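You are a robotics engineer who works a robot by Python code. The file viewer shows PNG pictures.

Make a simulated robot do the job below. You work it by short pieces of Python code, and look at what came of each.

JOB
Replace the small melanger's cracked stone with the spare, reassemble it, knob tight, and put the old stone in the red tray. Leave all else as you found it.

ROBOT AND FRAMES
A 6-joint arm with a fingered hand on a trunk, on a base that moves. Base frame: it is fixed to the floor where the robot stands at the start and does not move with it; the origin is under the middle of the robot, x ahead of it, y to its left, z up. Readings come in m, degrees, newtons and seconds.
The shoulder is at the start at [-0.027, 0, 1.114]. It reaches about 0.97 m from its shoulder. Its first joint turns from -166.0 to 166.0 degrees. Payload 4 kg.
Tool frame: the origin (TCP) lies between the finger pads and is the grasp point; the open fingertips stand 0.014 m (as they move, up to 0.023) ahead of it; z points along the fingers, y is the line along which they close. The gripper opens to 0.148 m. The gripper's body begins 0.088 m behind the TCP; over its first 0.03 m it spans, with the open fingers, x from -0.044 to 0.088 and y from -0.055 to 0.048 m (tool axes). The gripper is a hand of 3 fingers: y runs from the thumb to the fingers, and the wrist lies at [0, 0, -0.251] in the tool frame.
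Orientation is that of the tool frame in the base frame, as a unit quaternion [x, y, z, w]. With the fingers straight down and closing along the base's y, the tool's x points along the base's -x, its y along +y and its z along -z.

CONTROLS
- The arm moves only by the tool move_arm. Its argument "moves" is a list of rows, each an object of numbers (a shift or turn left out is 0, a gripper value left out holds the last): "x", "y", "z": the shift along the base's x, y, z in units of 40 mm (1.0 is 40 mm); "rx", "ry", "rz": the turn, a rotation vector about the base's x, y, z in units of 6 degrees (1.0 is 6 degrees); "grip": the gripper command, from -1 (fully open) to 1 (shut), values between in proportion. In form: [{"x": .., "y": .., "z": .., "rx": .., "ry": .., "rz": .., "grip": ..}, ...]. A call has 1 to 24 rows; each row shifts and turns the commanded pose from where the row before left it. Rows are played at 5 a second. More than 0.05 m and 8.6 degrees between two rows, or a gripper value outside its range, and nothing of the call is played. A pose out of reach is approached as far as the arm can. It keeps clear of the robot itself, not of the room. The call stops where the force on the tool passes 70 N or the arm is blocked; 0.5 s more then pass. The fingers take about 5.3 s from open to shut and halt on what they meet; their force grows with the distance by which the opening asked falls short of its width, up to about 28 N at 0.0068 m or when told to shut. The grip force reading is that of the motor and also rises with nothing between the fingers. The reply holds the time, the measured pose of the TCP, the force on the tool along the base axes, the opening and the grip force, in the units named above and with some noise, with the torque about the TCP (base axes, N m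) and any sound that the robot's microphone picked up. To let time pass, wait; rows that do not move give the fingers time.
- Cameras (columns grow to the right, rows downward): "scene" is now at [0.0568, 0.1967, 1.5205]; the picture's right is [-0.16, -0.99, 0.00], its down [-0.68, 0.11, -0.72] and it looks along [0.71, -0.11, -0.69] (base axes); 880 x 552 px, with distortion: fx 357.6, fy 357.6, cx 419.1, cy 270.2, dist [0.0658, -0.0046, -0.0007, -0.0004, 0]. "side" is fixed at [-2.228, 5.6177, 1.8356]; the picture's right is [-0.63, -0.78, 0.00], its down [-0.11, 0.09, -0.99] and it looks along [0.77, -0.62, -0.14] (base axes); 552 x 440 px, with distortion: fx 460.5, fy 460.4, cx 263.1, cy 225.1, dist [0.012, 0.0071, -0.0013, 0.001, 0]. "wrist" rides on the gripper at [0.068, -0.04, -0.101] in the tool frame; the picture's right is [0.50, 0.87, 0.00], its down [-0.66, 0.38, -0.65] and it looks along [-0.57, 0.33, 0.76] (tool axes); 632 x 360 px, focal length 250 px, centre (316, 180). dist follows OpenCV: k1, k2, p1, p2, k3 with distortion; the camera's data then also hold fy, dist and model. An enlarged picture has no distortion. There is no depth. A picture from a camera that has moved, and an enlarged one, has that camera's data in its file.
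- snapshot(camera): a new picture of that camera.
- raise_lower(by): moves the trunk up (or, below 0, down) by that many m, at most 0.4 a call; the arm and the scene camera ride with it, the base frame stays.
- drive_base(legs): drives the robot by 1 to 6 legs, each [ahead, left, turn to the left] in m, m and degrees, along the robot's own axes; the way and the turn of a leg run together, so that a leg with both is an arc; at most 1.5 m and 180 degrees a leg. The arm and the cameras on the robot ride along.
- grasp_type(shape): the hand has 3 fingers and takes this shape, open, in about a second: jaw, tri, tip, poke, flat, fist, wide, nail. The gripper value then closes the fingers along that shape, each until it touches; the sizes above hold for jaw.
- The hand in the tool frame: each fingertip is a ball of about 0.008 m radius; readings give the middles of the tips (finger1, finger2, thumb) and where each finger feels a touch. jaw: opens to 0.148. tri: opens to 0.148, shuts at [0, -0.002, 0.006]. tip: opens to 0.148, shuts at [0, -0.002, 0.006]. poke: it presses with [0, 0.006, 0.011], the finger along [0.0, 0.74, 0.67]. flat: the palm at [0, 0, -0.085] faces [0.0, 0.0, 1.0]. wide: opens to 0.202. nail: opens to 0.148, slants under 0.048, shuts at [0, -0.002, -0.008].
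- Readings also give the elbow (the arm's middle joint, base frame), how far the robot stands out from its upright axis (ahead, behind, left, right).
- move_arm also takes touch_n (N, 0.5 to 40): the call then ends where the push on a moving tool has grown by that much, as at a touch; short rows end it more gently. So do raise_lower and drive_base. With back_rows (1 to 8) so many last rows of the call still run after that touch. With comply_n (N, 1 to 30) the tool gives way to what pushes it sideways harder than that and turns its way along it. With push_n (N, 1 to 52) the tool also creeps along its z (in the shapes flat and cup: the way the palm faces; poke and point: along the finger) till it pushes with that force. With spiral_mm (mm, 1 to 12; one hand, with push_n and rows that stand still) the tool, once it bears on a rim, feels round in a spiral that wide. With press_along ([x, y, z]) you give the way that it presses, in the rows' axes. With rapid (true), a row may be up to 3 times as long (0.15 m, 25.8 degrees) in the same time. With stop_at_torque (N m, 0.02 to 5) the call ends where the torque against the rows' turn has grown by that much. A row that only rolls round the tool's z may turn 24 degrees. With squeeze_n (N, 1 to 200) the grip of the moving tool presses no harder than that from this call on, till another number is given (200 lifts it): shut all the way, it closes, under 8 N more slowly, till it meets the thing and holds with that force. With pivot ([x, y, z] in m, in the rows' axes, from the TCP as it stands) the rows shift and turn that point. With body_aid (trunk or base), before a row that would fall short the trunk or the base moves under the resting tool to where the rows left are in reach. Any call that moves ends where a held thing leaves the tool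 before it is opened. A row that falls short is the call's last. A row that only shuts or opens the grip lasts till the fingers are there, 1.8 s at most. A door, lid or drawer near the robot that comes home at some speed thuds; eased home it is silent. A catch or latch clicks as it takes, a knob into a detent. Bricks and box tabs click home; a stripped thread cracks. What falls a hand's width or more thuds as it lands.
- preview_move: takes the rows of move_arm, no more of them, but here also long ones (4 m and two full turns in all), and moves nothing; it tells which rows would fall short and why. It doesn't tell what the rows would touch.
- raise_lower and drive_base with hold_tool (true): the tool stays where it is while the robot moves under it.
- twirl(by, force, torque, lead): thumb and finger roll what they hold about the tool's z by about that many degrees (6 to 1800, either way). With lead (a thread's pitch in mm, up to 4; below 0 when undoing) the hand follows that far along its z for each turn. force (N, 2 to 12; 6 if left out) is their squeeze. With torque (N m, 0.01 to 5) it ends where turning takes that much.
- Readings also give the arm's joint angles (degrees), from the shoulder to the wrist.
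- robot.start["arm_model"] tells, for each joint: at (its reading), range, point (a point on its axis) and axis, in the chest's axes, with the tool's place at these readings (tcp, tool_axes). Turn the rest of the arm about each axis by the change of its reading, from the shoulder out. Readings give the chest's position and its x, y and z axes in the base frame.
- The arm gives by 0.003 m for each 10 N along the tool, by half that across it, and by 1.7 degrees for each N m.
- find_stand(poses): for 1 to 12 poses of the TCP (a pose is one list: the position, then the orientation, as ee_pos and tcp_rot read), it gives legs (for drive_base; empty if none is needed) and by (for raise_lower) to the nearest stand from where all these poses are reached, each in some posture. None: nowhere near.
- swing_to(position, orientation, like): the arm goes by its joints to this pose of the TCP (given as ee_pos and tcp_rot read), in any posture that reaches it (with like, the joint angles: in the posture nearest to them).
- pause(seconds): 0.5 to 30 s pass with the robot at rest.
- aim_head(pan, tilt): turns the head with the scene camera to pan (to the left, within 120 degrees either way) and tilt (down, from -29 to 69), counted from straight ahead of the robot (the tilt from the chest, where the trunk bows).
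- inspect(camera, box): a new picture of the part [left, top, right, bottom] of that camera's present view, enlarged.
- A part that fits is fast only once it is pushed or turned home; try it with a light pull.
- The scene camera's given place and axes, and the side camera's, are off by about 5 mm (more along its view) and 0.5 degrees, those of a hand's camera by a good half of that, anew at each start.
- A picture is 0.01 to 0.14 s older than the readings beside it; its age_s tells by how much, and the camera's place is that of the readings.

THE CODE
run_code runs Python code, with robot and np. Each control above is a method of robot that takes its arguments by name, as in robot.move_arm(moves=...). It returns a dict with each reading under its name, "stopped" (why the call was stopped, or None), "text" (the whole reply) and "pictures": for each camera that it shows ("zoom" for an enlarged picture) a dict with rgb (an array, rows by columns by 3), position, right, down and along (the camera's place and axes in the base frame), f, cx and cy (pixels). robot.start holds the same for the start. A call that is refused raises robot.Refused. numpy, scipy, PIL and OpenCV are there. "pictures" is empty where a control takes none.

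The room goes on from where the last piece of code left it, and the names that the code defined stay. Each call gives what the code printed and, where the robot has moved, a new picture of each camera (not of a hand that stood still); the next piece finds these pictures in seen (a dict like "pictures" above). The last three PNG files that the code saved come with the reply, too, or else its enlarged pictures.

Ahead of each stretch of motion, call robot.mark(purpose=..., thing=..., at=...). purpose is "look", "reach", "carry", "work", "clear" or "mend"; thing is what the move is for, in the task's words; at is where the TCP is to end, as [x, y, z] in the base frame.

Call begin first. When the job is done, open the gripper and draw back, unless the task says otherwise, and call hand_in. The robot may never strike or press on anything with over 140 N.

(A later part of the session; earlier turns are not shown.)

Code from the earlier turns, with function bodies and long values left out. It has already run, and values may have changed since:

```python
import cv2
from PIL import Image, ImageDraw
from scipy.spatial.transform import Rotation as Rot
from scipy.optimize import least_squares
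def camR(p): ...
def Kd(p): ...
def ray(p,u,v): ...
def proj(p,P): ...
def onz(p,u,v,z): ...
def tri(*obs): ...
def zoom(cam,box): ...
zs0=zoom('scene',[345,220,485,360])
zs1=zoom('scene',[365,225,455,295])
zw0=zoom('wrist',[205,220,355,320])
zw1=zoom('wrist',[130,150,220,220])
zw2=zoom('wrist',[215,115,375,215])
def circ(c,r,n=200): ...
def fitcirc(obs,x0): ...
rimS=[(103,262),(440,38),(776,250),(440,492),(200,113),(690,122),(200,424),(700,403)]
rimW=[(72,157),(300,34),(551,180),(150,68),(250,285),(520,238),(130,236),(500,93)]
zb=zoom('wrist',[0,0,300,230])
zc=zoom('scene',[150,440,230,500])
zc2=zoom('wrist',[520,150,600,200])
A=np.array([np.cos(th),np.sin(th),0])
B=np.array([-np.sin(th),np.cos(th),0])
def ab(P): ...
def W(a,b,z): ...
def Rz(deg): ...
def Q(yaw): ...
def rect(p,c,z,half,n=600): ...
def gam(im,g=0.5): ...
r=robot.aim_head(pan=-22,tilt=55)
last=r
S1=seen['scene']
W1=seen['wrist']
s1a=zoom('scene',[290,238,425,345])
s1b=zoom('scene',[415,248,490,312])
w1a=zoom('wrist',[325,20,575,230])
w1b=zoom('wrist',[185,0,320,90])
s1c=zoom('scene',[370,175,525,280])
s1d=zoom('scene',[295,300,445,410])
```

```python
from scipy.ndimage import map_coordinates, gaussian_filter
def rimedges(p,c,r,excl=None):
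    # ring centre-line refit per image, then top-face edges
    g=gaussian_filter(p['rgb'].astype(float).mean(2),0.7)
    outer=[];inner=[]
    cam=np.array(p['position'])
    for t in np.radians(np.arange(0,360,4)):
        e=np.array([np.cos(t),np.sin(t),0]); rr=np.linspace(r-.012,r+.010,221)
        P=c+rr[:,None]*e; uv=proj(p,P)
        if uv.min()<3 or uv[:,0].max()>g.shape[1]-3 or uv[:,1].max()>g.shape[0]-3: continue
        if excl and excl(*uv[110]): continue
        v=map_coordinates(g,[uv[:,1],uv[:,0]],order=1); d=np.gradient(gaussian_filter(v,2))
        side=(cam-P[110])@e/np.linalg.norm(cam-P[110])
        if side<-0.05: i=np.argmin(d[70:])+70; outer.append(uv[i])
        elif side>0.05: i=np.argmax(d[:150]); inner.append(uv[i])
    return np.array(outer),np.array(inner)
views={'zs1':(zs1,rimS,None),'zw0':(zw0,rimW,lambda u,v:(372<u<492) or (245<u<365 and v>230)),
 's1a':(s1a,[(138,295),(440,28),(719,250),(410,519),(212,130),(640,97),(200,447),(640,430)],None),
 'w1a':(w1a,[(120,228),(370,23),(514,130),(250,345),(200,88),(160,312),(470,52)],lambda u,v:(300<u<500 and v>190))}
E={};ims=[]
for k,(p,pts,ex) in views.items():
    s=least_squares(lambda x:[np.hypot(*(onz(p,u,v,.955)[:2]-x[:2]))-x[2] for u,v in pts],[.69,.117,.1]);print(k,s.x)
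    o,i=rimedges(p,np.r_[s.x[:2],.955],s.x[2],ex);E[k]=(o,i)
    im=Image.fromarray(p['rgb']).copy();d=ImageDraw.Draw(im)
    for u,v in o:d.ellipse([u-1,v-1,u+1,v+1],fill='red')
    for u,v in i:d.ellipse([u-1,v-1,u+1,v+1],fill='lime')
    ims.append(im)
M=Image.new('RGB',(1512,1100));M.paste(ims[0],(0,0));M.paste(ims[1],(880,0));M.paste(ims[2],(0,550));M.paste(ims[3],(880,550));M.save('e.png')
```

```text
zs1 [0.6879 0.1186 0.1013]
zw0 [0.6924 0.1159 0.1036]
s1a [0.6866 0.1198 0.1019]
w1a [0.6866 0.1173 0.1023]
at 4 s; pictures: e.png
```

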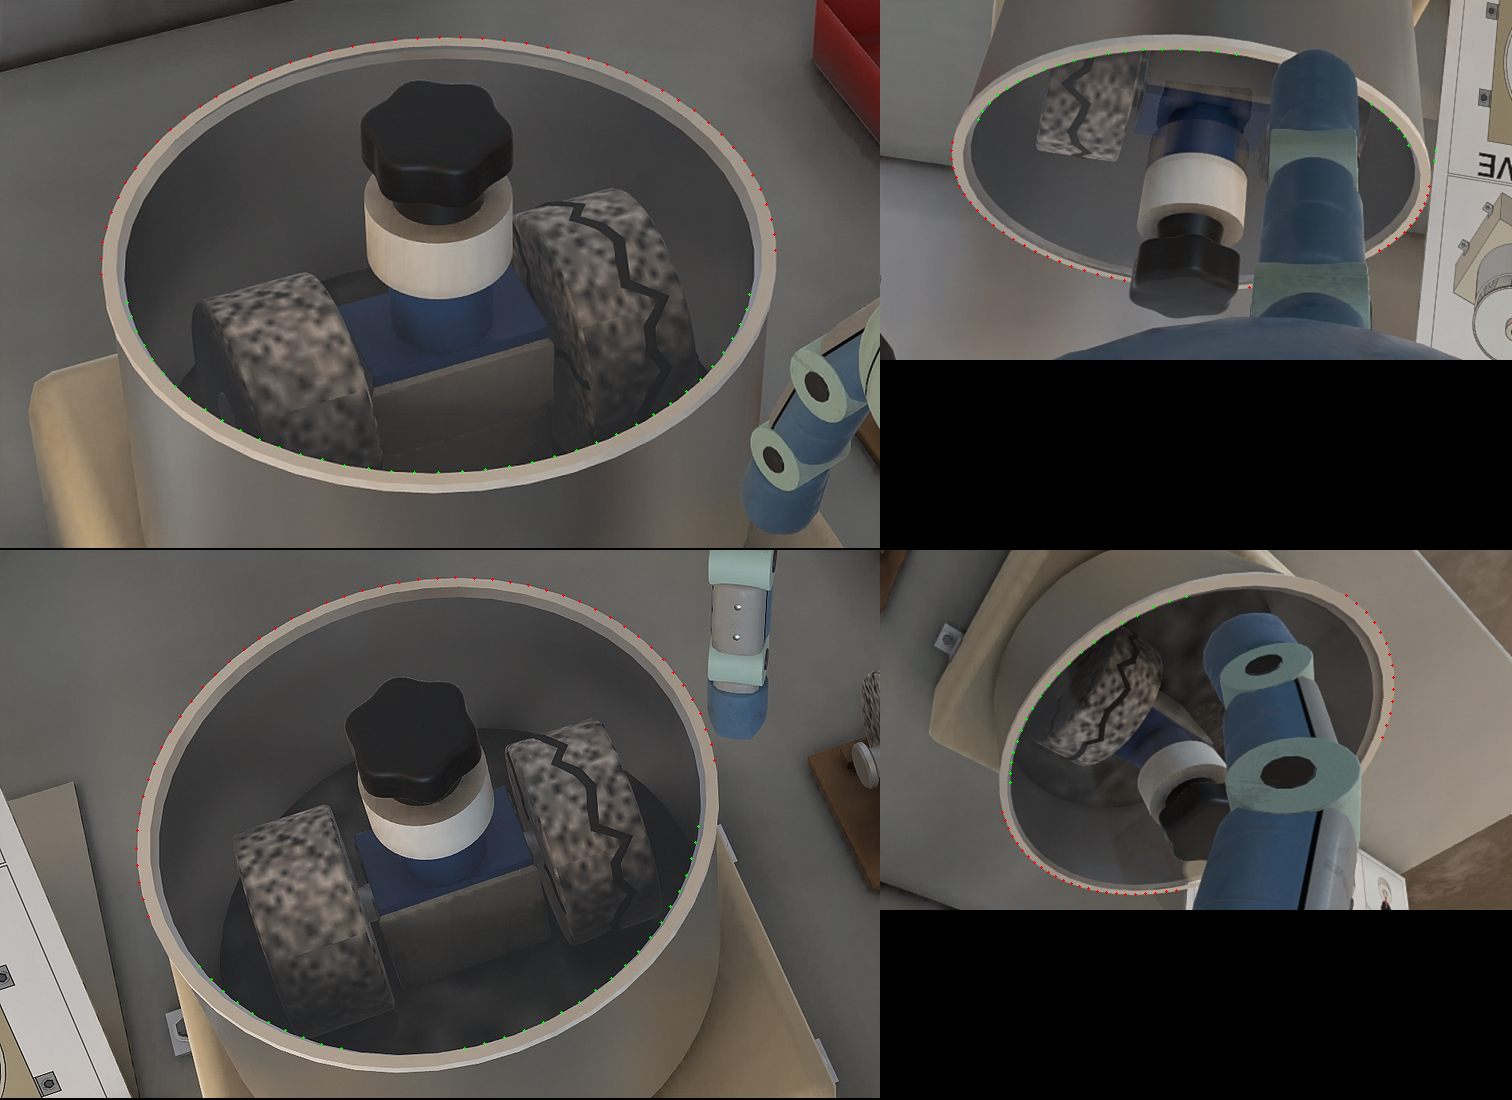

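```python
def corr(p,e):
    q=dict(p);R=camR(p);q['position']=np.array(p['position'])+R@e[:3];R2=R@Rot.from_rotvec(e[3:6]).as_matrix()
    q['right'],q['down'],q['along']=R2.T;return q
def isS(p): return p['rgb'].shape[1]>700
PT={'l1':[(zs0,379,457),(zw2,492,208),(s1d,313,429)],'l2':[(zs0,381,479),(zw2,489,181),(s1d,323,447)],
'l3':[(zs0,604,382),(zw2,178,135),(s1d,684,287)],'l4':[(zs0,601,403),(zw2,186,109),(s1d,684,307)],
'c1':[(zw1,446,98),(s1b,354,477),(w1b,427,63)],'c2':[(zw1,448,237),(s1b,245,262),(w1b,343,276)],
'c3':[(zw1,231,56),(s1b,607,387)],
'fl':[(zw1,381,238),(s1b,336,274),(w1b,336,191)],'tc':[(zc,246,312),(zc2,398,193)],
'r1':[(zw1,399,117),(s1b,396,429),(w1b,377,56)],'r2':[(zw1,398,135),(s1b,382,404),(w1b,364,87)]}
RIM=[(views[k][0],)+E[k] for k in E]
def onzN(p,uv,z):
    K,d=Kd(p);x=cv2.undistortPoints(np.array(uv,float).reshape(-1,1,2),K,d)[:,0]
    w=np.c_[x,np.ones(len(x))]@camR(p).T;o=np.array(p['position']);return o+w*((z-o[2])/w[:,2])[:,None]
names=list(PT)
def res(x,extra=None):
    eS,eW=x[:6],x[6:12];cx,cy,z,ro,ri=x[12:17];out=list(eS/np.array([.004,.004,.007,.007,.007,.007]))+list(eW/np.array([.002,.002,.004,.004,.004,.004]))
    C=lambda p:corr(p,eS if isS(p) else eW)
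    for p,o,i in RIM:
        q=C(p)
        for uv,r in((o,ro),(i,ri)):
            P=onzN(q,uv,z);out+=list((np.hypot(P[:,0]-cx,P[:,1]-cy)-r)/.0012)
    for j,n in enumerate(names):
        P=x[17+3*j:20+3*j]
        for p,u,v in PT[n]:
            q=C(p);dist=np.linalg.norm(P-q['position']);out+=list((proj(q,P)[0]-[u,v])/q['f']*dist/(.002 if n=='tc' else .0007))
    if extra: out+=extra(x)
    return np.array(out)
x0=np.r_[np.zeros(12),.688,.118,.955,.102,.097,np.concatenate([tri(*PT[n])[0] for n in names])]
s=least_squares(res,x0,loss='soft_l1',x_scale=.001);xb=s.x
sd=np.sqrt(np.diag(np.linalg.inv(s.jac.T@s.jac)))
print(xb[:6],xb[6:12],xb[12:17],sd[:17],np.sqrt(np.mean(s.fun**2)))
for j,n in enumerate(names):print(n,xb[17+3*j:20+3*j],ab(xb[17+3*j:20+3*j]))
eS,eW=xb[:6],xb[6:12]
def C(p): return corr(p,eS if isS(p) else eW)
```

```text
[ 0.0063 -0.0005  0.0044 -0.0006 -0.0019  0.0011] [ 0.0005 -0.0012 -0.0003 -0.0006  0.0015 -0.0015] [0.6853 0.1138 0.9579 0.101  0.0955] [0.0027 0.0021 0.0023 0.0017 0.0015 0.002  0.0017 0.0019 0.0022 0.0014
 0.0014 0.0013 0.0013 0.002  0.002  0.0003 0.0003] 0.5923425993975605
l1 [0.5561 0.1591 0.8256] [0.5781 0.0198 0.8256]
l2 [0.5555 0.1589 0.8047] [0.5775 0.0198 0.8047]
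l3 [0.5899 0.0139 0.8272] [ 0.5758 -0.1292  0.8272]
l4 [0.5902 0.014  0.8056] [ 0.5761 -0.1292  0.8056]
c1 [ 0.7388 -0.0639  0.7574] [ 0.7014 -0.2407  0.7574]
c2 [ 0.8136 -0.0445  0.76  ] [ 0.7786 -0.24    0.76  ]
c3 [ 0.7572 -0.1401  0.7592] [ 0.7008 -0.3191  0.7592]
fl [ 0.7785 -0.0638  0.8015] [ 0.7399 -0.2503  0.8015]
tc [0.3704 0.6213 0.752 ] [0.5097 0.5133 0.752 ]
r1 [ 0.7465 -0.0766  0.7684] [ 0.7058 -0.2549  0.7684]
r2 [ 0.7564 -0.0747  0.7678] [ 0.7159 -0.2554  0.7678]
at 4 s; pictures: none, as the robot has not moved
```

```python
AX=np.array([xb[12],xb[13],0]); YAW=13.3
def setframe(y):
    global A,B,YAW
    YAW=y;t=np.radians(y);A=np.array([np.cos(t),np.sin(t),0]);B=np.array([-np.sin(t),np.cos(t),0])
setframe(13.3);Z=np.array([0,0,1.])
def M(a,b,z): return AX+A*a+B*b+Z*z
def mab(P): return np.array([(P-AX)@A,(P-AX)@B,P[2]])
def vc(c,r,e1,e2,n=120):
    t=np.linspace(0,2*np.pi,n)[:,None];return c+r*(np.cos(t)*e1+np.sin(t)*e2)
def ov(p,curves,g=0.6,sc=1):
    im=Image.fromarray(gam(p['rgb'],g));im=im.resize((int(im.width*sc),int(im.height*sc)),Image.BICUBIC);d=ImageDraw.Draw(im);q=C(p)
    cols=['red','lime','yellow','cyan','magenta','orange']
    for i,c in enumerate(curves):
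        uv=(proj(q,c)+.5)*sc-.5;d.line([tuple(x) for x in uv],fill=cols[i%6],width=1)
    return im
print('plate',mab(tri((C(zs1),372,380),(C(s1a),381,364))[0]),mab(tri((C(zs1),551,324),(C(s1a),535,310))[0]))
for a,b in [((580,206),(565,196)),((574,217),(556,211)),((620,243),(592,238)),((626,283),(595,277)),((664,298),(627,290)),((650,328),(617,327))]:
    print(mab(tri((C(zs1),*a),(C(s1a),*b))[0]))
cur=[circ(M(0,0,1.004),.022),circ(M(0,0,.989),.022),circ(M(0,0,.977),.022),circ(M(0,0,.956),.022)]
for b in(-.04,-.076,.04,.076):cur.append(vc(M(0,b,.892),.04,A,Z))
ov(zs1,cur,sc=1.5).save('a.png');ov(s1a,cur,sc=1.5).save('b.png');ov(zw0,cur,sc=2).save('c.png')
```

```text
plate [-0.0176  0.0286  0.9264] [-0.0194 -0.0289  0.9307]
[ 0.0155 -0.0531  0.9425]
[ 0.0081 -0.0477  0.9458]
[-0.0073 -0.0563  0.9449]
[-0.0209 -0.0525  0.941 ]
[-0.0286 -0.0618  0.938 ]
[-0.0415 -0.0524  0.9395]
at 4 s; pictures: a.png, b.png, c.png
```

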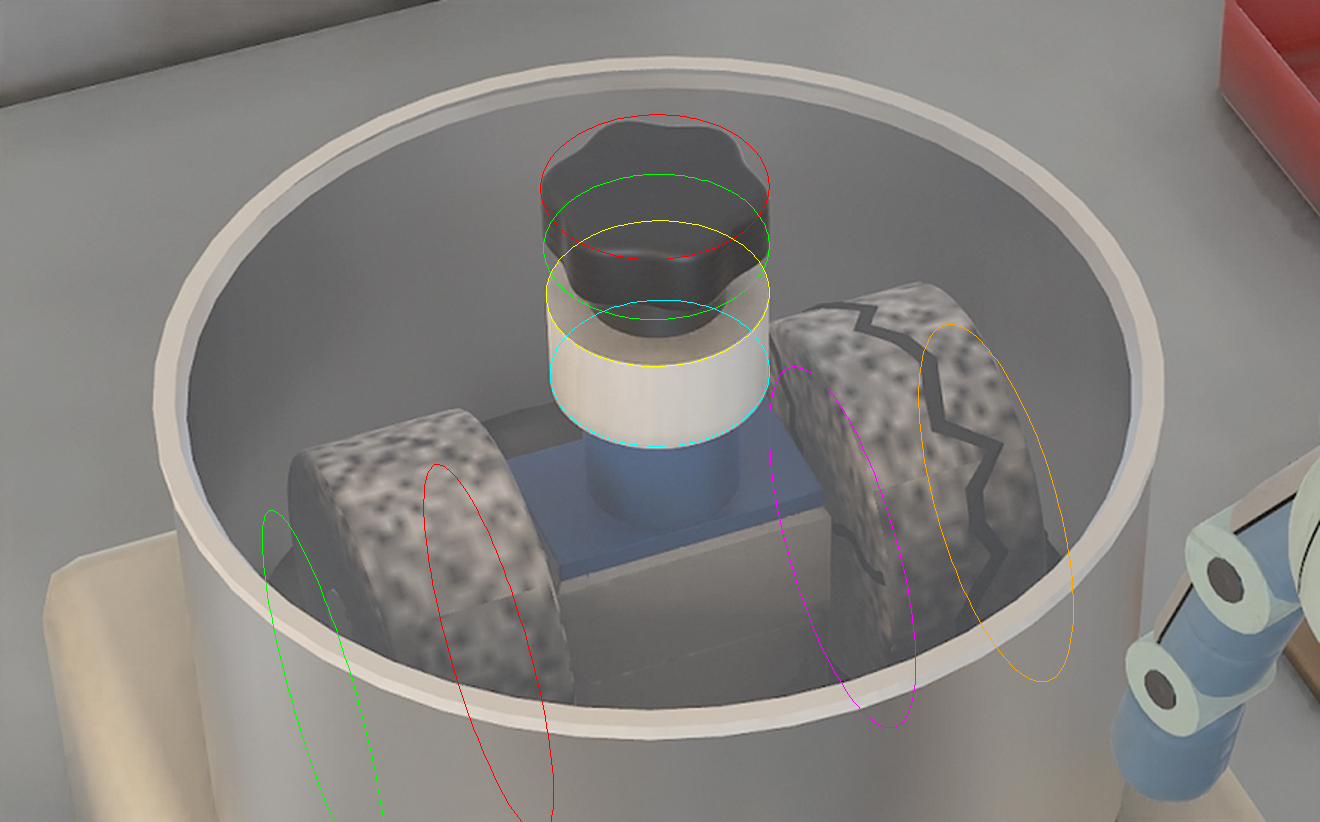

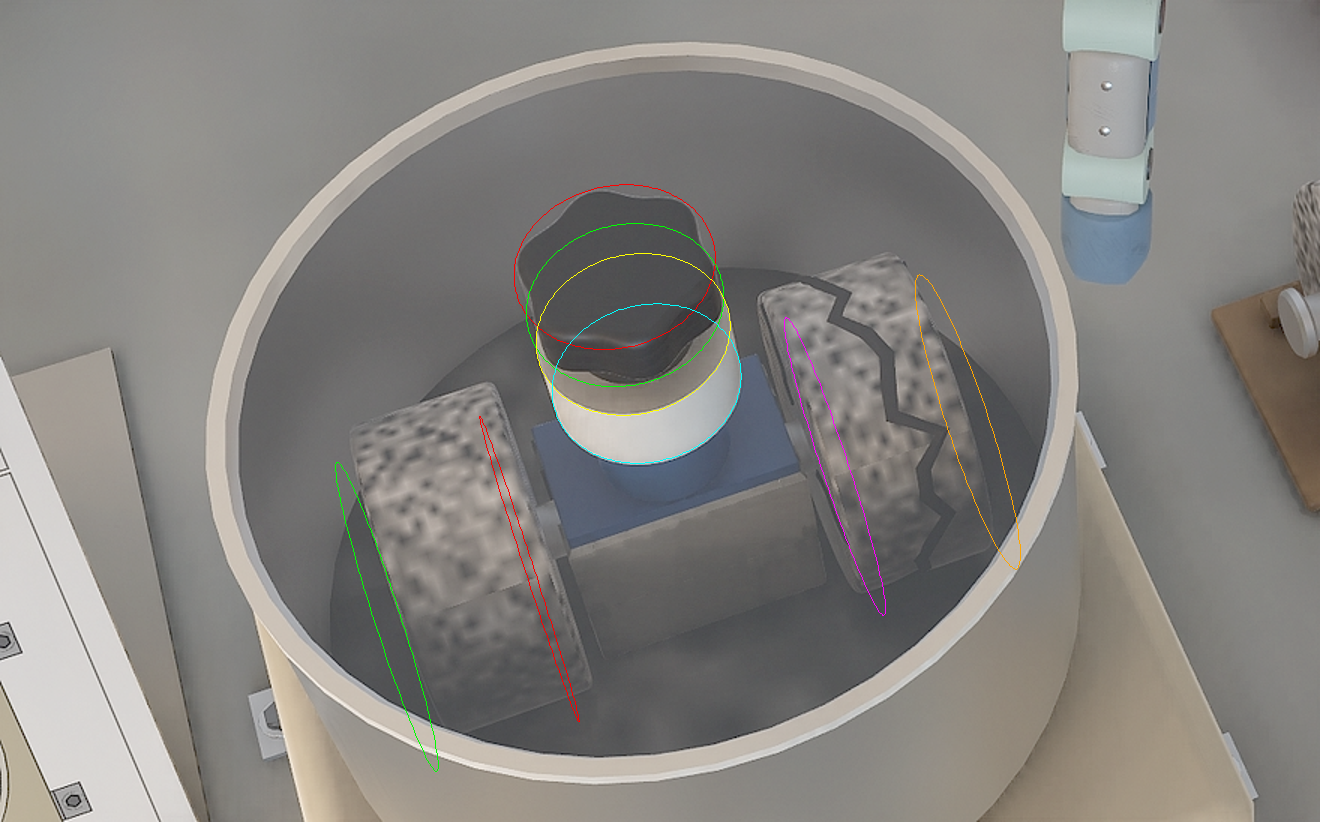

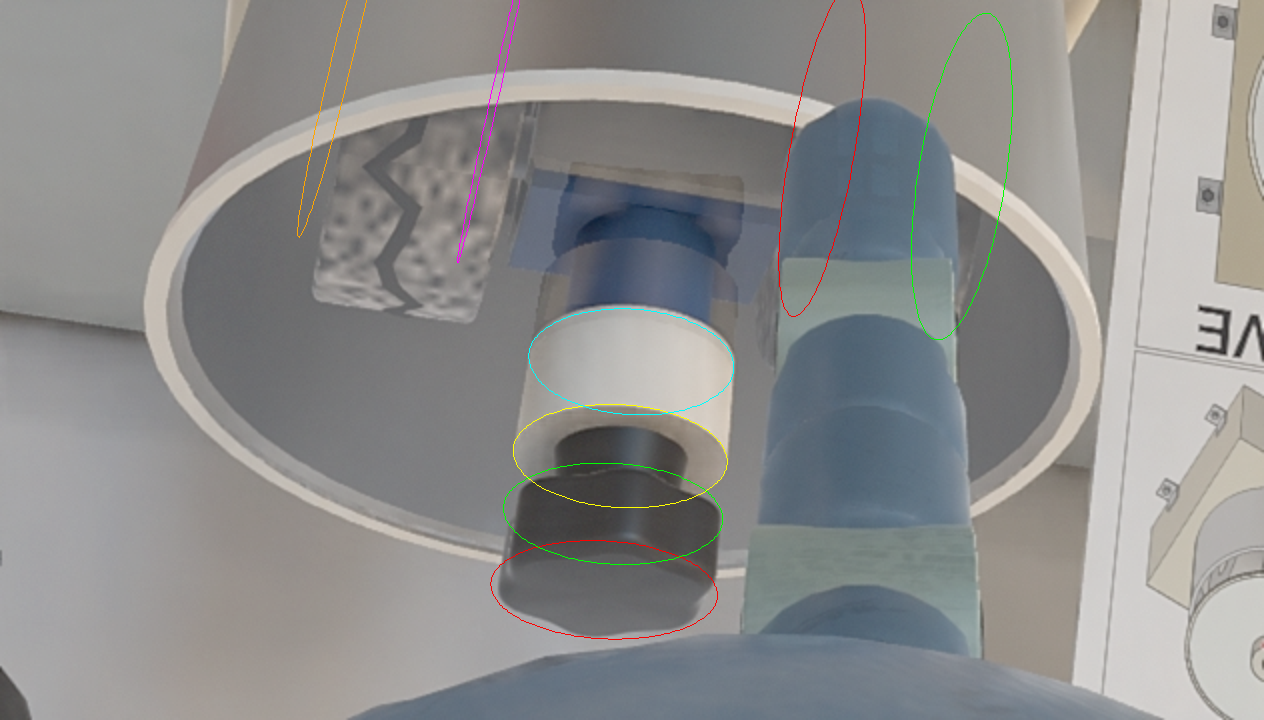

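```python
Image.fromarray(gam(rect(C(s1a),AX,1.003,0.03))).save('k.png')
from scipy.spatial.transform import Slerp
def G(gap): return float(np.clip(1-2*gap/.148,-1,1))
def pose(r=None):
    r=r or last; return np.array(r['ee_pos'],float),Rot.from_quat(r['tcp_rot'])
def yawof(R): 
    y=R.apply([0,1,0]);return np.degrees(np.arctan2(-y[0],y[1]))
def tips(r=None):
    r=r or last;p,R=pose(r);return p+R.apply(np.array(r['fingertips']))
def show(r):
    skip=('elbow','trunk travel','robot x','stands out','chest','head pan','shape')
    print('\n'.join(l for l in r['text'].split('\n') if not l.startswith(skip)))
    p,R=pose(r);print('  mab',mab(p),'yaw',round(yawof(R),1),'toolz',R.apply([0,0,1]),'stopped',r['stopped'])
def row(d=(0,0,0),rv=(0,0,0),grip=None):
    o=dict(x=d[0]/.04,y=d[1]/.04,z=d[2]/.04,rx=rv[0]/6,ry=rv[1]/6,rz=rv[2]/6);o={k:float(v) for k,v in o.items() if abs(v)>1e-9}
    if grip is not None:o['grip']=float(grip)
    return o or {'x':0.0}
def mv(rows,quiet=False,**k):
    global last
    r=robot.move_arm(moves=rows,**k);last=r
    if not quiet:show(r)
    return r
def path(pts,n,dyaw=0,yspan=(0,1),grip=None,gspan=(0,1),rnd=0.02,level=True,rv=None):
    # flowing path through pts (rounded corners), eased; yaw and grip change on the way
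    p,R=pose();P=np.array([p]+[np.array(q,float) for q in pts])
    L=np.r_[0,np.cumsum(np.linalg.norm(np.diff(P,axis=0),axis=1))]
    t=np.linspace(0,1,n+1);v=np.minimum(1,np.minimum((t[1:]+t[:-1])/2,1-(t[1:]+t[:-1])/2)/.25+.12);u=np.r_[0,np.cumsum(v)]/v.sum()
    def at(s):
        w=min(rnd,s,L[-1]-s);ss=np.linspace(s-w,s+w,21);return np.array([np.interp(ss,L,P[:,i]).mean() for i in range(3)])
    X=np.array([at(s*L[-1]) for s in u]);f=np.clip((u-yspan[0])/(yspan[1]-yspan[0]),0,1)
    g=np.clip((t-gspan[0])/(gspan[1]-gspan[0]),0,1)
    RV=np.array([0,0,dyaw],float) if rv is None else np.array(rv,float)
    return [row(X[i+1]-X[i],RV*(f[i+1]-f[i]),None if grip is None else grip[0]+(grip[1]-grip[0])*g[i+1]) for i in range(n)]
def chk(rows):
    print('max step',max(np.linalg.norm([r.get(k,0) for k in 'xyz']) for r in rows)*.04,'max turn',max(np.linalg.norm([r.get(k,0) for k in('rx','ry','rz')]) for r in rows)*6,robot.preview_move(moves=rows)['text'])
print(last['tcp_rot'],yawof(pose()[1]))
rows=path([M(0,0,1.055),M(0,0,1.03)],16,dyaw=-169-yawof(pose()[1]),grip=(-1,G(.066)),gspan=(0,1))
chk(rows)
```

```text
[-0.12, 0.993, 0.001, 0.0] 13.781110286367591
max step 0.012117579955177728 max turn 14.10348073197282 every row is in reach
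fingertips at the last pose, as now bent (base frame): [[0.762, 0.087, 1.024], [0.622, 0.061, 1.024], [0.669, 0.195, 1.024]]
at 4 s; pictures: scene, wrist, side, k.png
```

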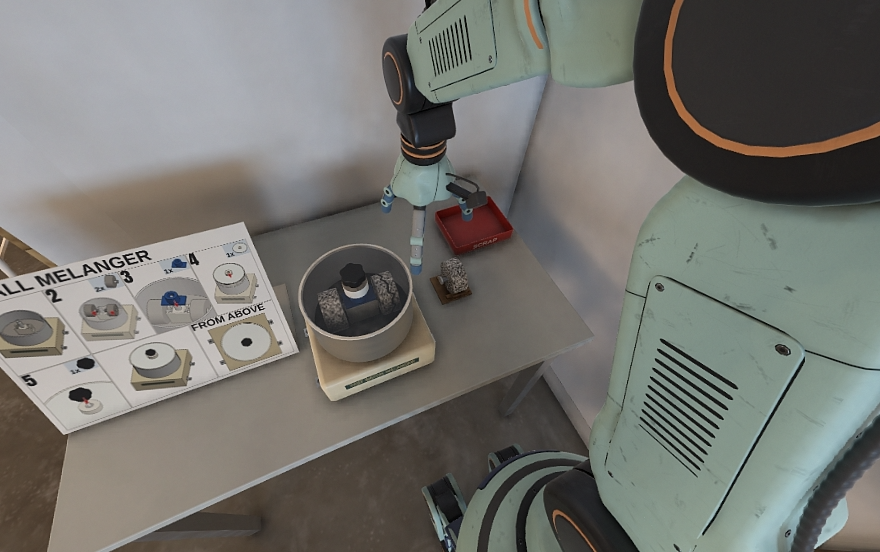

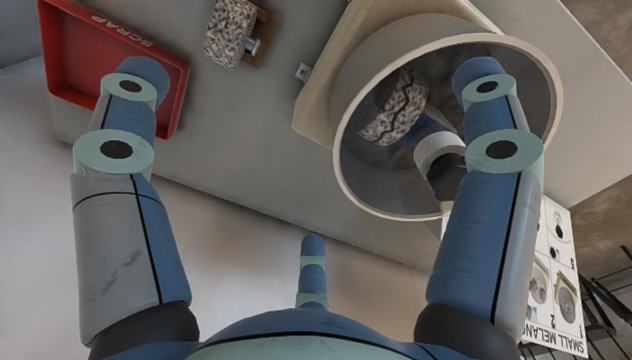

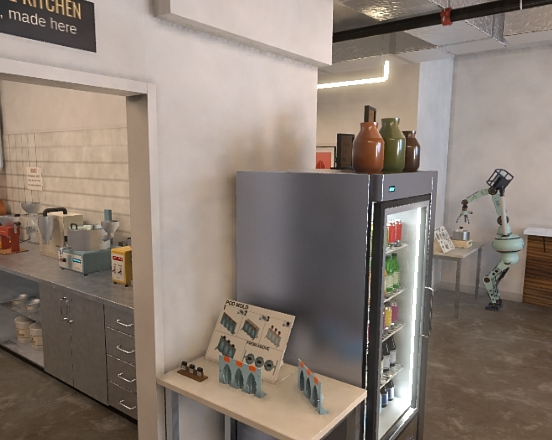

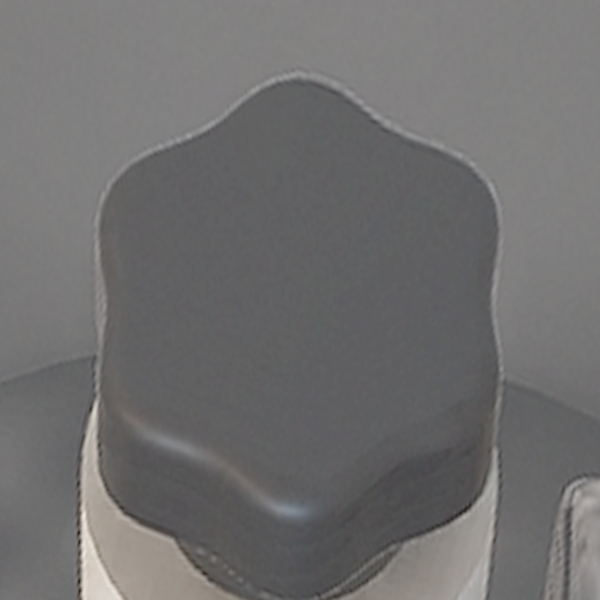

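```python
def path(pts,n,dyaw=0,yspan=(0,1),grip=None,gspan=(0,1),rnd=0.02,rv=None,ease=.25,p0=None):
    p,R=pose()
    if p0 is not None:p=np.array(p0)
    P=np.array([p]+[np.array(q,float) for q in pts])
    L=np.r_[0,np.cumsum(np.linalg.norm(np.diff(P,axis=0),axis=1))]
    t=np.linspace(0,1,n+1);tm=(t[1:]+t[:-1])/2;v=np.minimum(1,np.minimum(tm,1-tm)/ease+.12);u=np.r_[0,np.cumsum(v)]/v.sum()
    def at(s):
        w=max(0,min(rnd,s,L[-1]-s));ss=np.linspace(s-w,s+w,21);return np.array([np.interp(ss,L,P[:,i]).mean() for i in range(3)])
    X=np.array([at(s*L[-1]) for s in u]);f=np.clip((u-yspan[0])/(yspan[1]-yspan[0]),0,1)
    g=np.clip((t-gspan[0])/(gspan[1]-gspan[0]),0,1)
    RV=np.array([0,0,dyaw],float) if rv is None else np.array(rv,float)
    return [row(X[i+1]-X[i],RV*(f[i+1]-f[i]),None if grip is None else grip[0]+(grip[1]-grip[0])*g[i+1]) for i in range(n)]
rows=path([M(0,0,1.055),M(0,0,1.03)],24,dyaw=-166.7-yawof(pose()[1]),grip=(-1,G(.062)),ease=.12)
robot.mark(purpose="reach",thing="knob",at=list(M(0,0,1.002)))
r=mv(rows)
w2a=zoom('wrist',[216,20,416,170])
ov(w2a,[circ(M(0,0,1.004),.022),circ(M(0,0,.989),.022),circ(M(0,0,.977),.022),circ(M(0,0,.956),.022),circ(M(0,0,.958),.101)],sc=2).save('a.png')
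```

```text
clock: 8.9
ee_pos: [0.6852, 0.1136, 1.0292]
tcp_rot: [0.993, 0.115, 0.002, 0.0]
force: [-0.8, -0.2, -0.5]
ft_torque: [0.02, -0.01, -0.02]
finger_gap: 0.0608
grasp_force: 0.0
fingertips: [[0.0333, 0.0194, 0.0056], [-0.0332, 0.0201, 0.0063], [-0.0006, -0.0383, 0.0052]]
joint angles: [-20.8, 11.1, 0.0, 107.7, -3.8, 53.4, 113.4]
joints allow a turn about the tool's z of: [60.0, -280.0]
  mab [-0.0001 -0.0002  1.0292] yaw -166.8 toolz [ 0.004   0.0005 -1.    ] stopped None
at 9 s; pictures: scene, wrist, side, a.png
```

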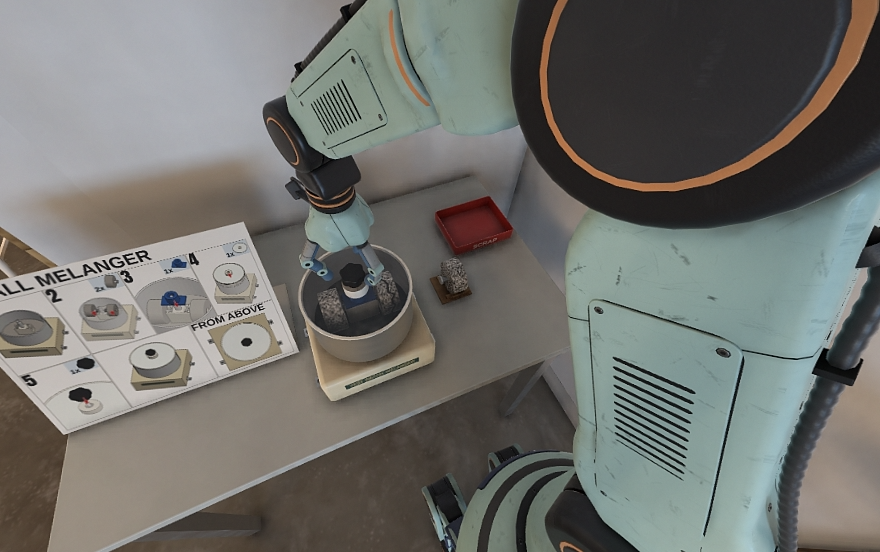

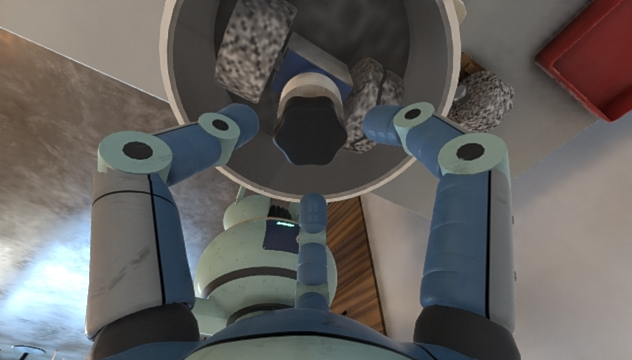

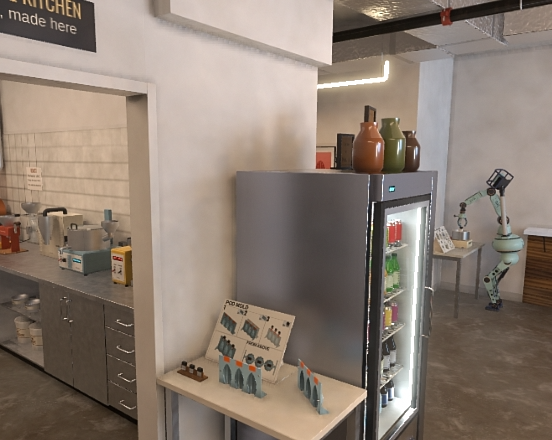

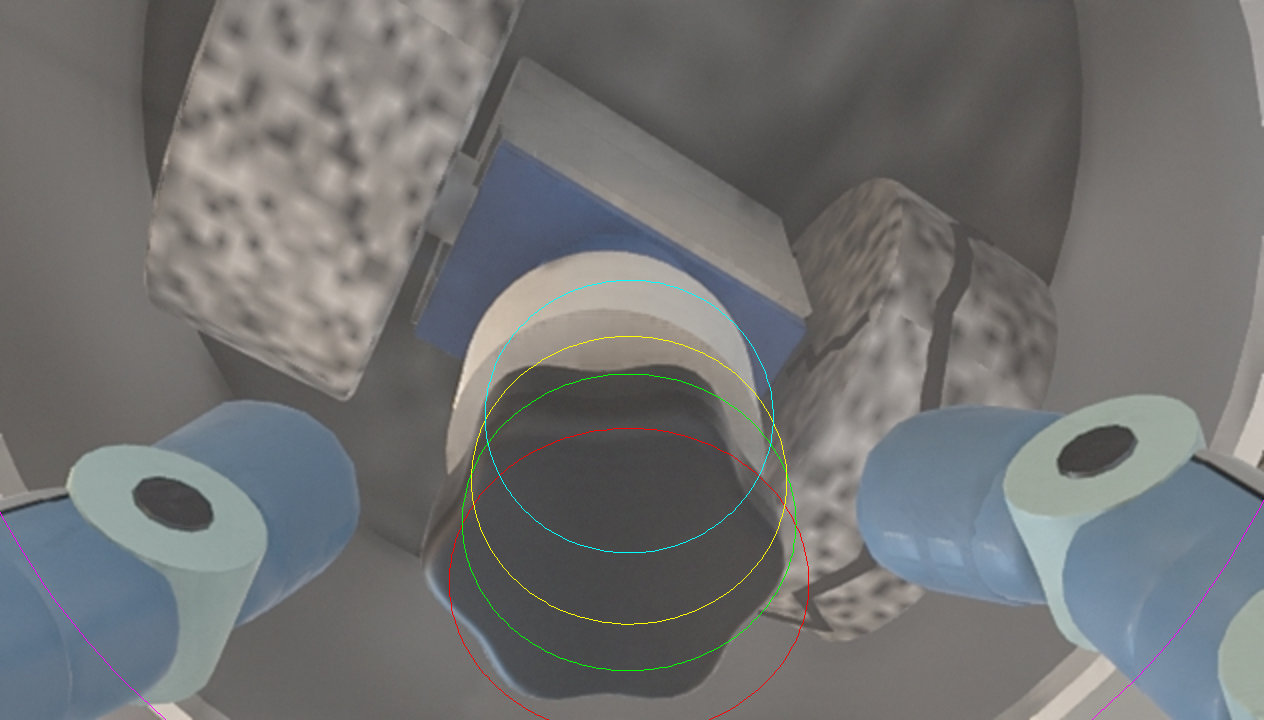

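```python
W2=seen['wrist'];S2=seen['scene'];r2=last
w2b=zoom('wrist',[140,0,490,215]); s2a=zoom('scene',[275,170,425,300])
def autorim(p,z,r,c0,ex=None):
    c=np.array([c0[0],c0[1],z])
    for it in range(2):
        o,i=rimedges(C(p),c,r,ex)
        Po=onzN(C(p),o,z);Pi=onzN(C(p),i,z) if len(i) else np.zeros((0,3))
        s=least_squares(lambda x:np.r_[np.hypot(*(Po[:,:2]-x).T)-r,np.hypot(*(Pi[:,:2]-x).T)-(r-.0055)],c[:2],loss='cauchy',f_scale=.001);c[:2]=s.x
    return o,i,c
c0=onz(C(w2a),302,281,1.004);print(c0)
o,i,c=autorim(w2b,.958,.101,c0);print(c)
im=Image.fromarray(w2b['rgb']).resize((1264,720));d=ImageDraw.Draw(im)
for u,v in o*2+.5:d.ellipse([u-2,v-2,u+2,v+2],fill='red')
for u,v in i*2+.5:d.ellipse([u-2,v-2,u+2,v+2],fill='lime')
im.save('a.png')
ov(s2a,[vc(t,.008,s2a['right'],s2a['down']) for t in tips()],sc=1.5).save('b.png')
ov(w2b,[vc(t,.008,w2b['right'],w2b['down']) for t in tips()],sc=2).save('c.png')
```

```text
[0.6868 0.1193 1.004 ]
[0.686  0.1192 0.958 ]
at 9 s; pictures: a.png, b.png, c.png
```

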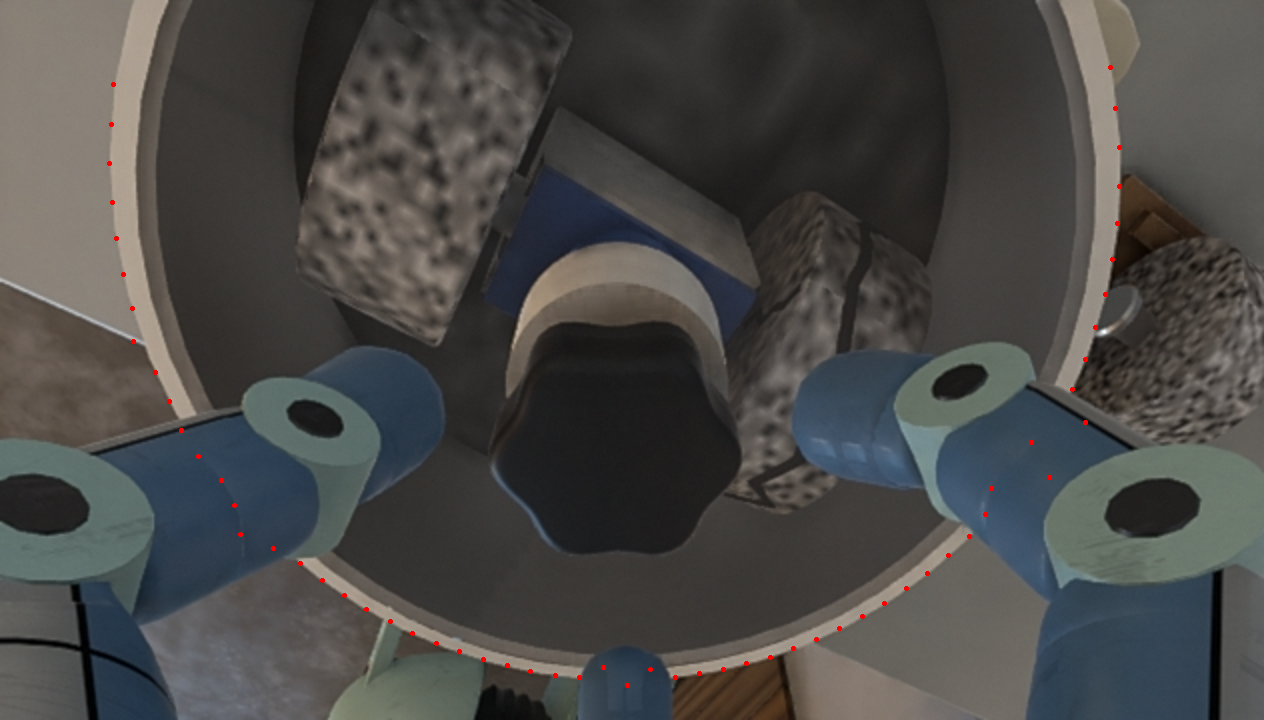

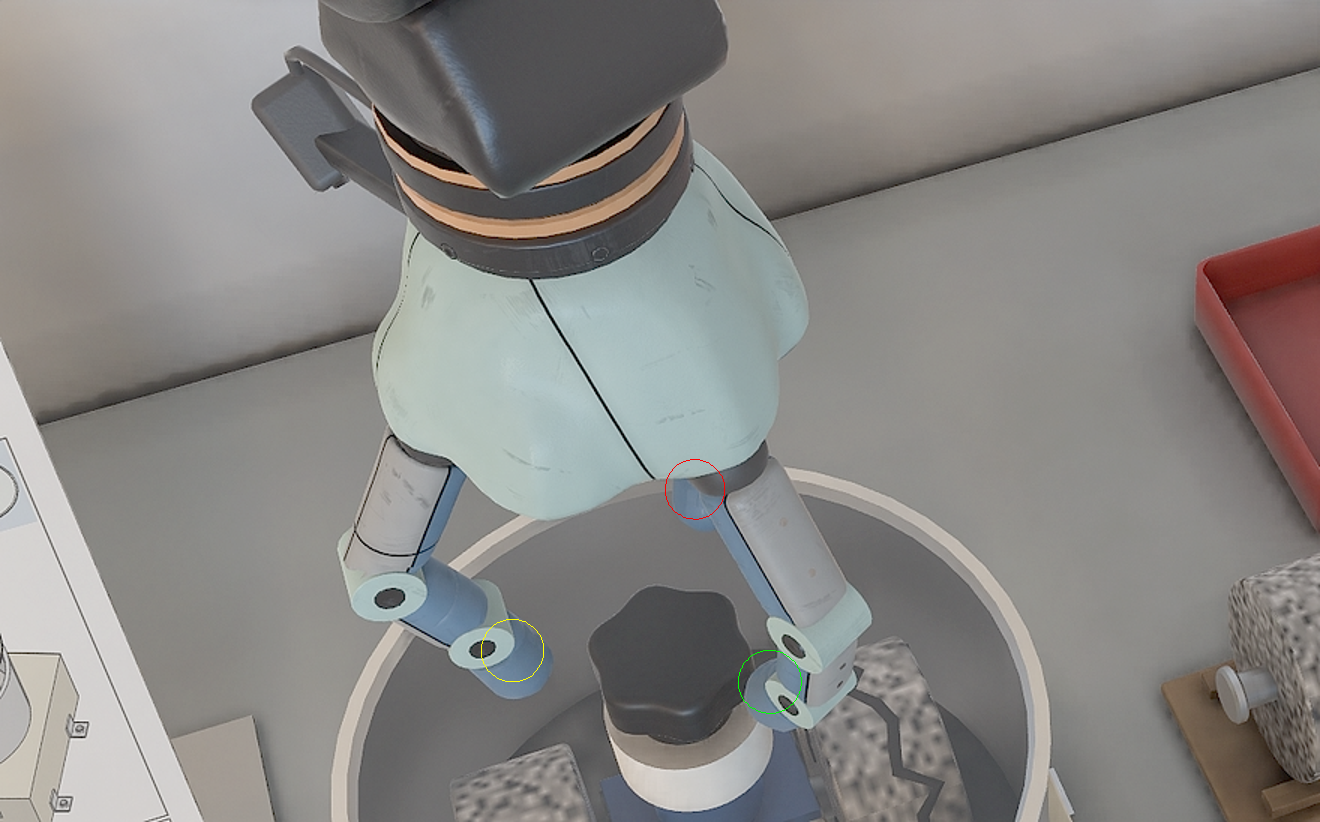

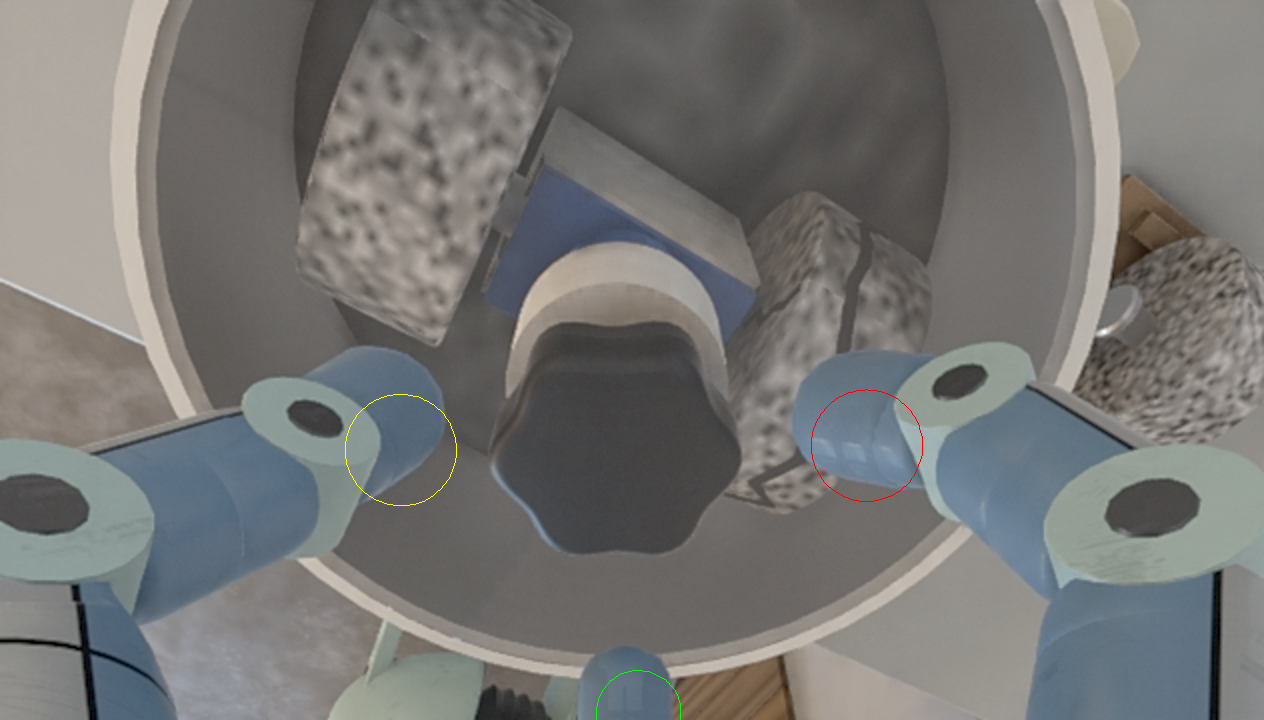

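```python
Po=onzN(C(w2b),o,.958);keep=np.abs(np.hypot(*(Po[:,:2]-c[:2]).T)-.101)<.002
keep&=~((o[:,1]>200)&(o[:,1]<278)&(o[:,0]<150))&~((o[:,1]>200)&(o[:,1]<262)&(o[:,0]>480))&~((o[:,0]>292)&(o[:,0]<335))
RIM=RIM[:4]+[(w2b,o[keep],np.zeros((0,2)))]
def onzN(p,uv,z):
    if len(uv)==0:return np.zeros((0,3))
    K,d=Kd(p);x=cv2.undistortPoints(np.array(uv,float).reshape(-1,1,2),K,d)[:,0]
    w=np.c_[x,np.ones(len(x))]@camR(p).T;o=np.array(p['position']);return o+w*((z-o[2])/w[:,2])[:,None]
h=lambda u,v,s:((u+.5)/s-.5,(v+.5)/s-.5)
PT['p1']=[(w2a,*h(503,142,2)),(zw0,*h(752,305,2))]
PT['p1']=[(w2a,*h(503,146,2)),(s1a,*h(532,427,1.5))]
PT['p2']=[(w2a,*h(805,328,2)),(s1a,*h(755,355,1.5)),(zw0,*h(509,266,2))]
PT['p3']=[(w2a,*h(416,338,2)),(s1a,*h(567,539,1.5))]
names=list(PT)
T0=pose(robot.start);T1=(np.array([0.7263,-0.0117,1.0574]),Rot.from_quat([-0.12,0.993,0.001,0]));T2=pose(r2)
# (picture, pose, finger angle, side, joint index, u, v)
PIN=[(w1a,T1,30,-1,0,384,114),(w1a,T1,30,-1,1,409,221),(zb,T0,-90,1,0,204,135),(zb,T0,-90,1,1,182,234),
(s1c,T1,150,-1,1,126,88),(s1c,T1,150,-1,0,108,145),(s1c,T1,-90,1,0,550,189),
(w2b,T2,-90,1,2,*h(315,418,2)),(w2b,T2,-90,1,3,*h(42,504,2)),(w2b,T2,30,-1,2,*h(960,382,2)),(w2b,T2,30,-1,3,*h(1152,507,2)),
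(s2a,T2,-90,-1,3,*h(389,598,1.5)),(s2a,T2,-90,-1,2,*h(482,650,1.5)),(s2a,T2,150,1,3,*h(793,645,1.5)),(s2a,T2,150,1,2,*h(788,705,1.5))]
def extra(x):
    y=x[-10:];out=[]
    for p,T,an,sd_,j,u,v in PIN:
        t=np.radians(an);w=y[8+j%2]*sd_
        P=T[0]+T[1].apply([y[2*j]*np.cos(t)-w*np.sin(t),y[2*j]*np.sin(t)+w*np.cos(t),y[2*j+1]])
        q=corr(p,x[:6] if isS(p) else x[6:12]);dist=(P-q['position'])@q['along'];out+=list((proj(q,P)[0]-[u,v])/q['f']*dist/.0006)
    return out
x0=np.r_[xb[:17],np.concatenate([tri(*PT[n])[0] for n in names]),.08,-.01,.07,-.04,.05,-.008,.07,-.03,.008,.009]
s=least_squares(res,x0,loss='soft_l1',x_scale=.001,args=(extra,));xb=s.x
sd=np.sqrt(np.diag(np.linalg.inv(s.jac.T@s.jac)))
print(xb[:6],xb[6:12],xb[12:17],sd[:17],np.sqrt(np.mean(s.fun**2)),xb[-10:],np.round(extra(xb),1),sep='\n')
eS,eW=xb[:6],xb[6:12];AX=np.array([xb[12],xb[13],0])
for j,n in enumerate(names):print(n,xb[17+3*j:20+3*j],mab(xb[17+3*j:20+3*j]))
dz=xb[14]-.958
cur=[circ(M(0,0,1.004+dz),.022),circ(M(0,0,.989+dz),.022),circ(M(0,0,.977+dz),.022),circ(M(0,0,.956+dz),.022),circ(M(0,0,.958+dz),xb[15])]
ov(w2b,cur,sc=2).save('a.png');ov(s2a,cur,sc=1.5).save('b.png')
```

```text
[ 0.0043 -0.0001  0.0054 -0.0009 -0.0028  0.0023]
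[ 0.0015 -0.0004  0.0017 -0.0011  0.0037 -0.0004]
[0.6857 0.1164 0.9572 0.101  0.0955]
[0.001  0.0011 0.0017 0.0015 0.0013 0.0018 0.0004 0.0011 0.0013 0.0011
 0.0012 0.001  0.0002 0.0002 0.0017 0.0002 0.0002]
0.8076915247428279
[ 0.0793 -0.0057  0.0646 -0.0432  0.0486 -0.0021  0.0609 -0.0413  0.0051
  0.0102]
[-0.5 -0.4 -2.   0.1 -1.2 -3.5 -2.3 -2.5  1.7 -0.8  3.2 -0.  -0.6 -0.8
 -0.6 -3.6  0.2  0.4 -5.2  4.   5.5 -0.1  2.   0.  -1.2  3.8 -0.2  0.7
 -0.1 -3.1]
l1 [0.5568 0.1618 0.8248] [-0.115   0.0739  0.8248]
l2 [0.5562 0.1616 0.804 ] [-0.1156  0.0739  0.804 ]
l3 [0.5905 0.0166 0.8263] [-0.1156 -0.0751  0.8263]
l4 [0.5908 0.0168 0.8047] [-0.1153 -0.0751  0.8047]
c1 [ 0.7389 -0.0609  0.7568] [ 0.0109 -0.1848  0.7568]
c2 [ 0.8137 -0.0416  0.7593] [ 0.0882 -0.1831  0.7593]
c3 [ 0.7574 -0.137   0.7583] [ 0.0114 -0.2631  0.7583]
fl [ 0.7786 -0.061   0.8008] [ 0.0496 -0.1939  0.8008]
tc [0.3708 0.6236 0.7528] [-0.1898  0.5661  0.7528]
r1 [ 0.7466 -0.0737  0.7679] [ 0.0156 -0.199   0.7679]
r2 [ 0.7565 -0.0717  0.7671] [ 0.0256 -0.1993  0.7671]
p1 [0.6954 0.1478 0.9268] [0.0167 0.0284 0.9268]
p2 [0.7086 0.0926 0.9265] [ 0.0168 -0.0284  0.9265]
p3 [0.6626 0.14   0.9276] [-0.0171  0.0283  0.9276]
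at 9 s; pictures: a.png, b.png
```

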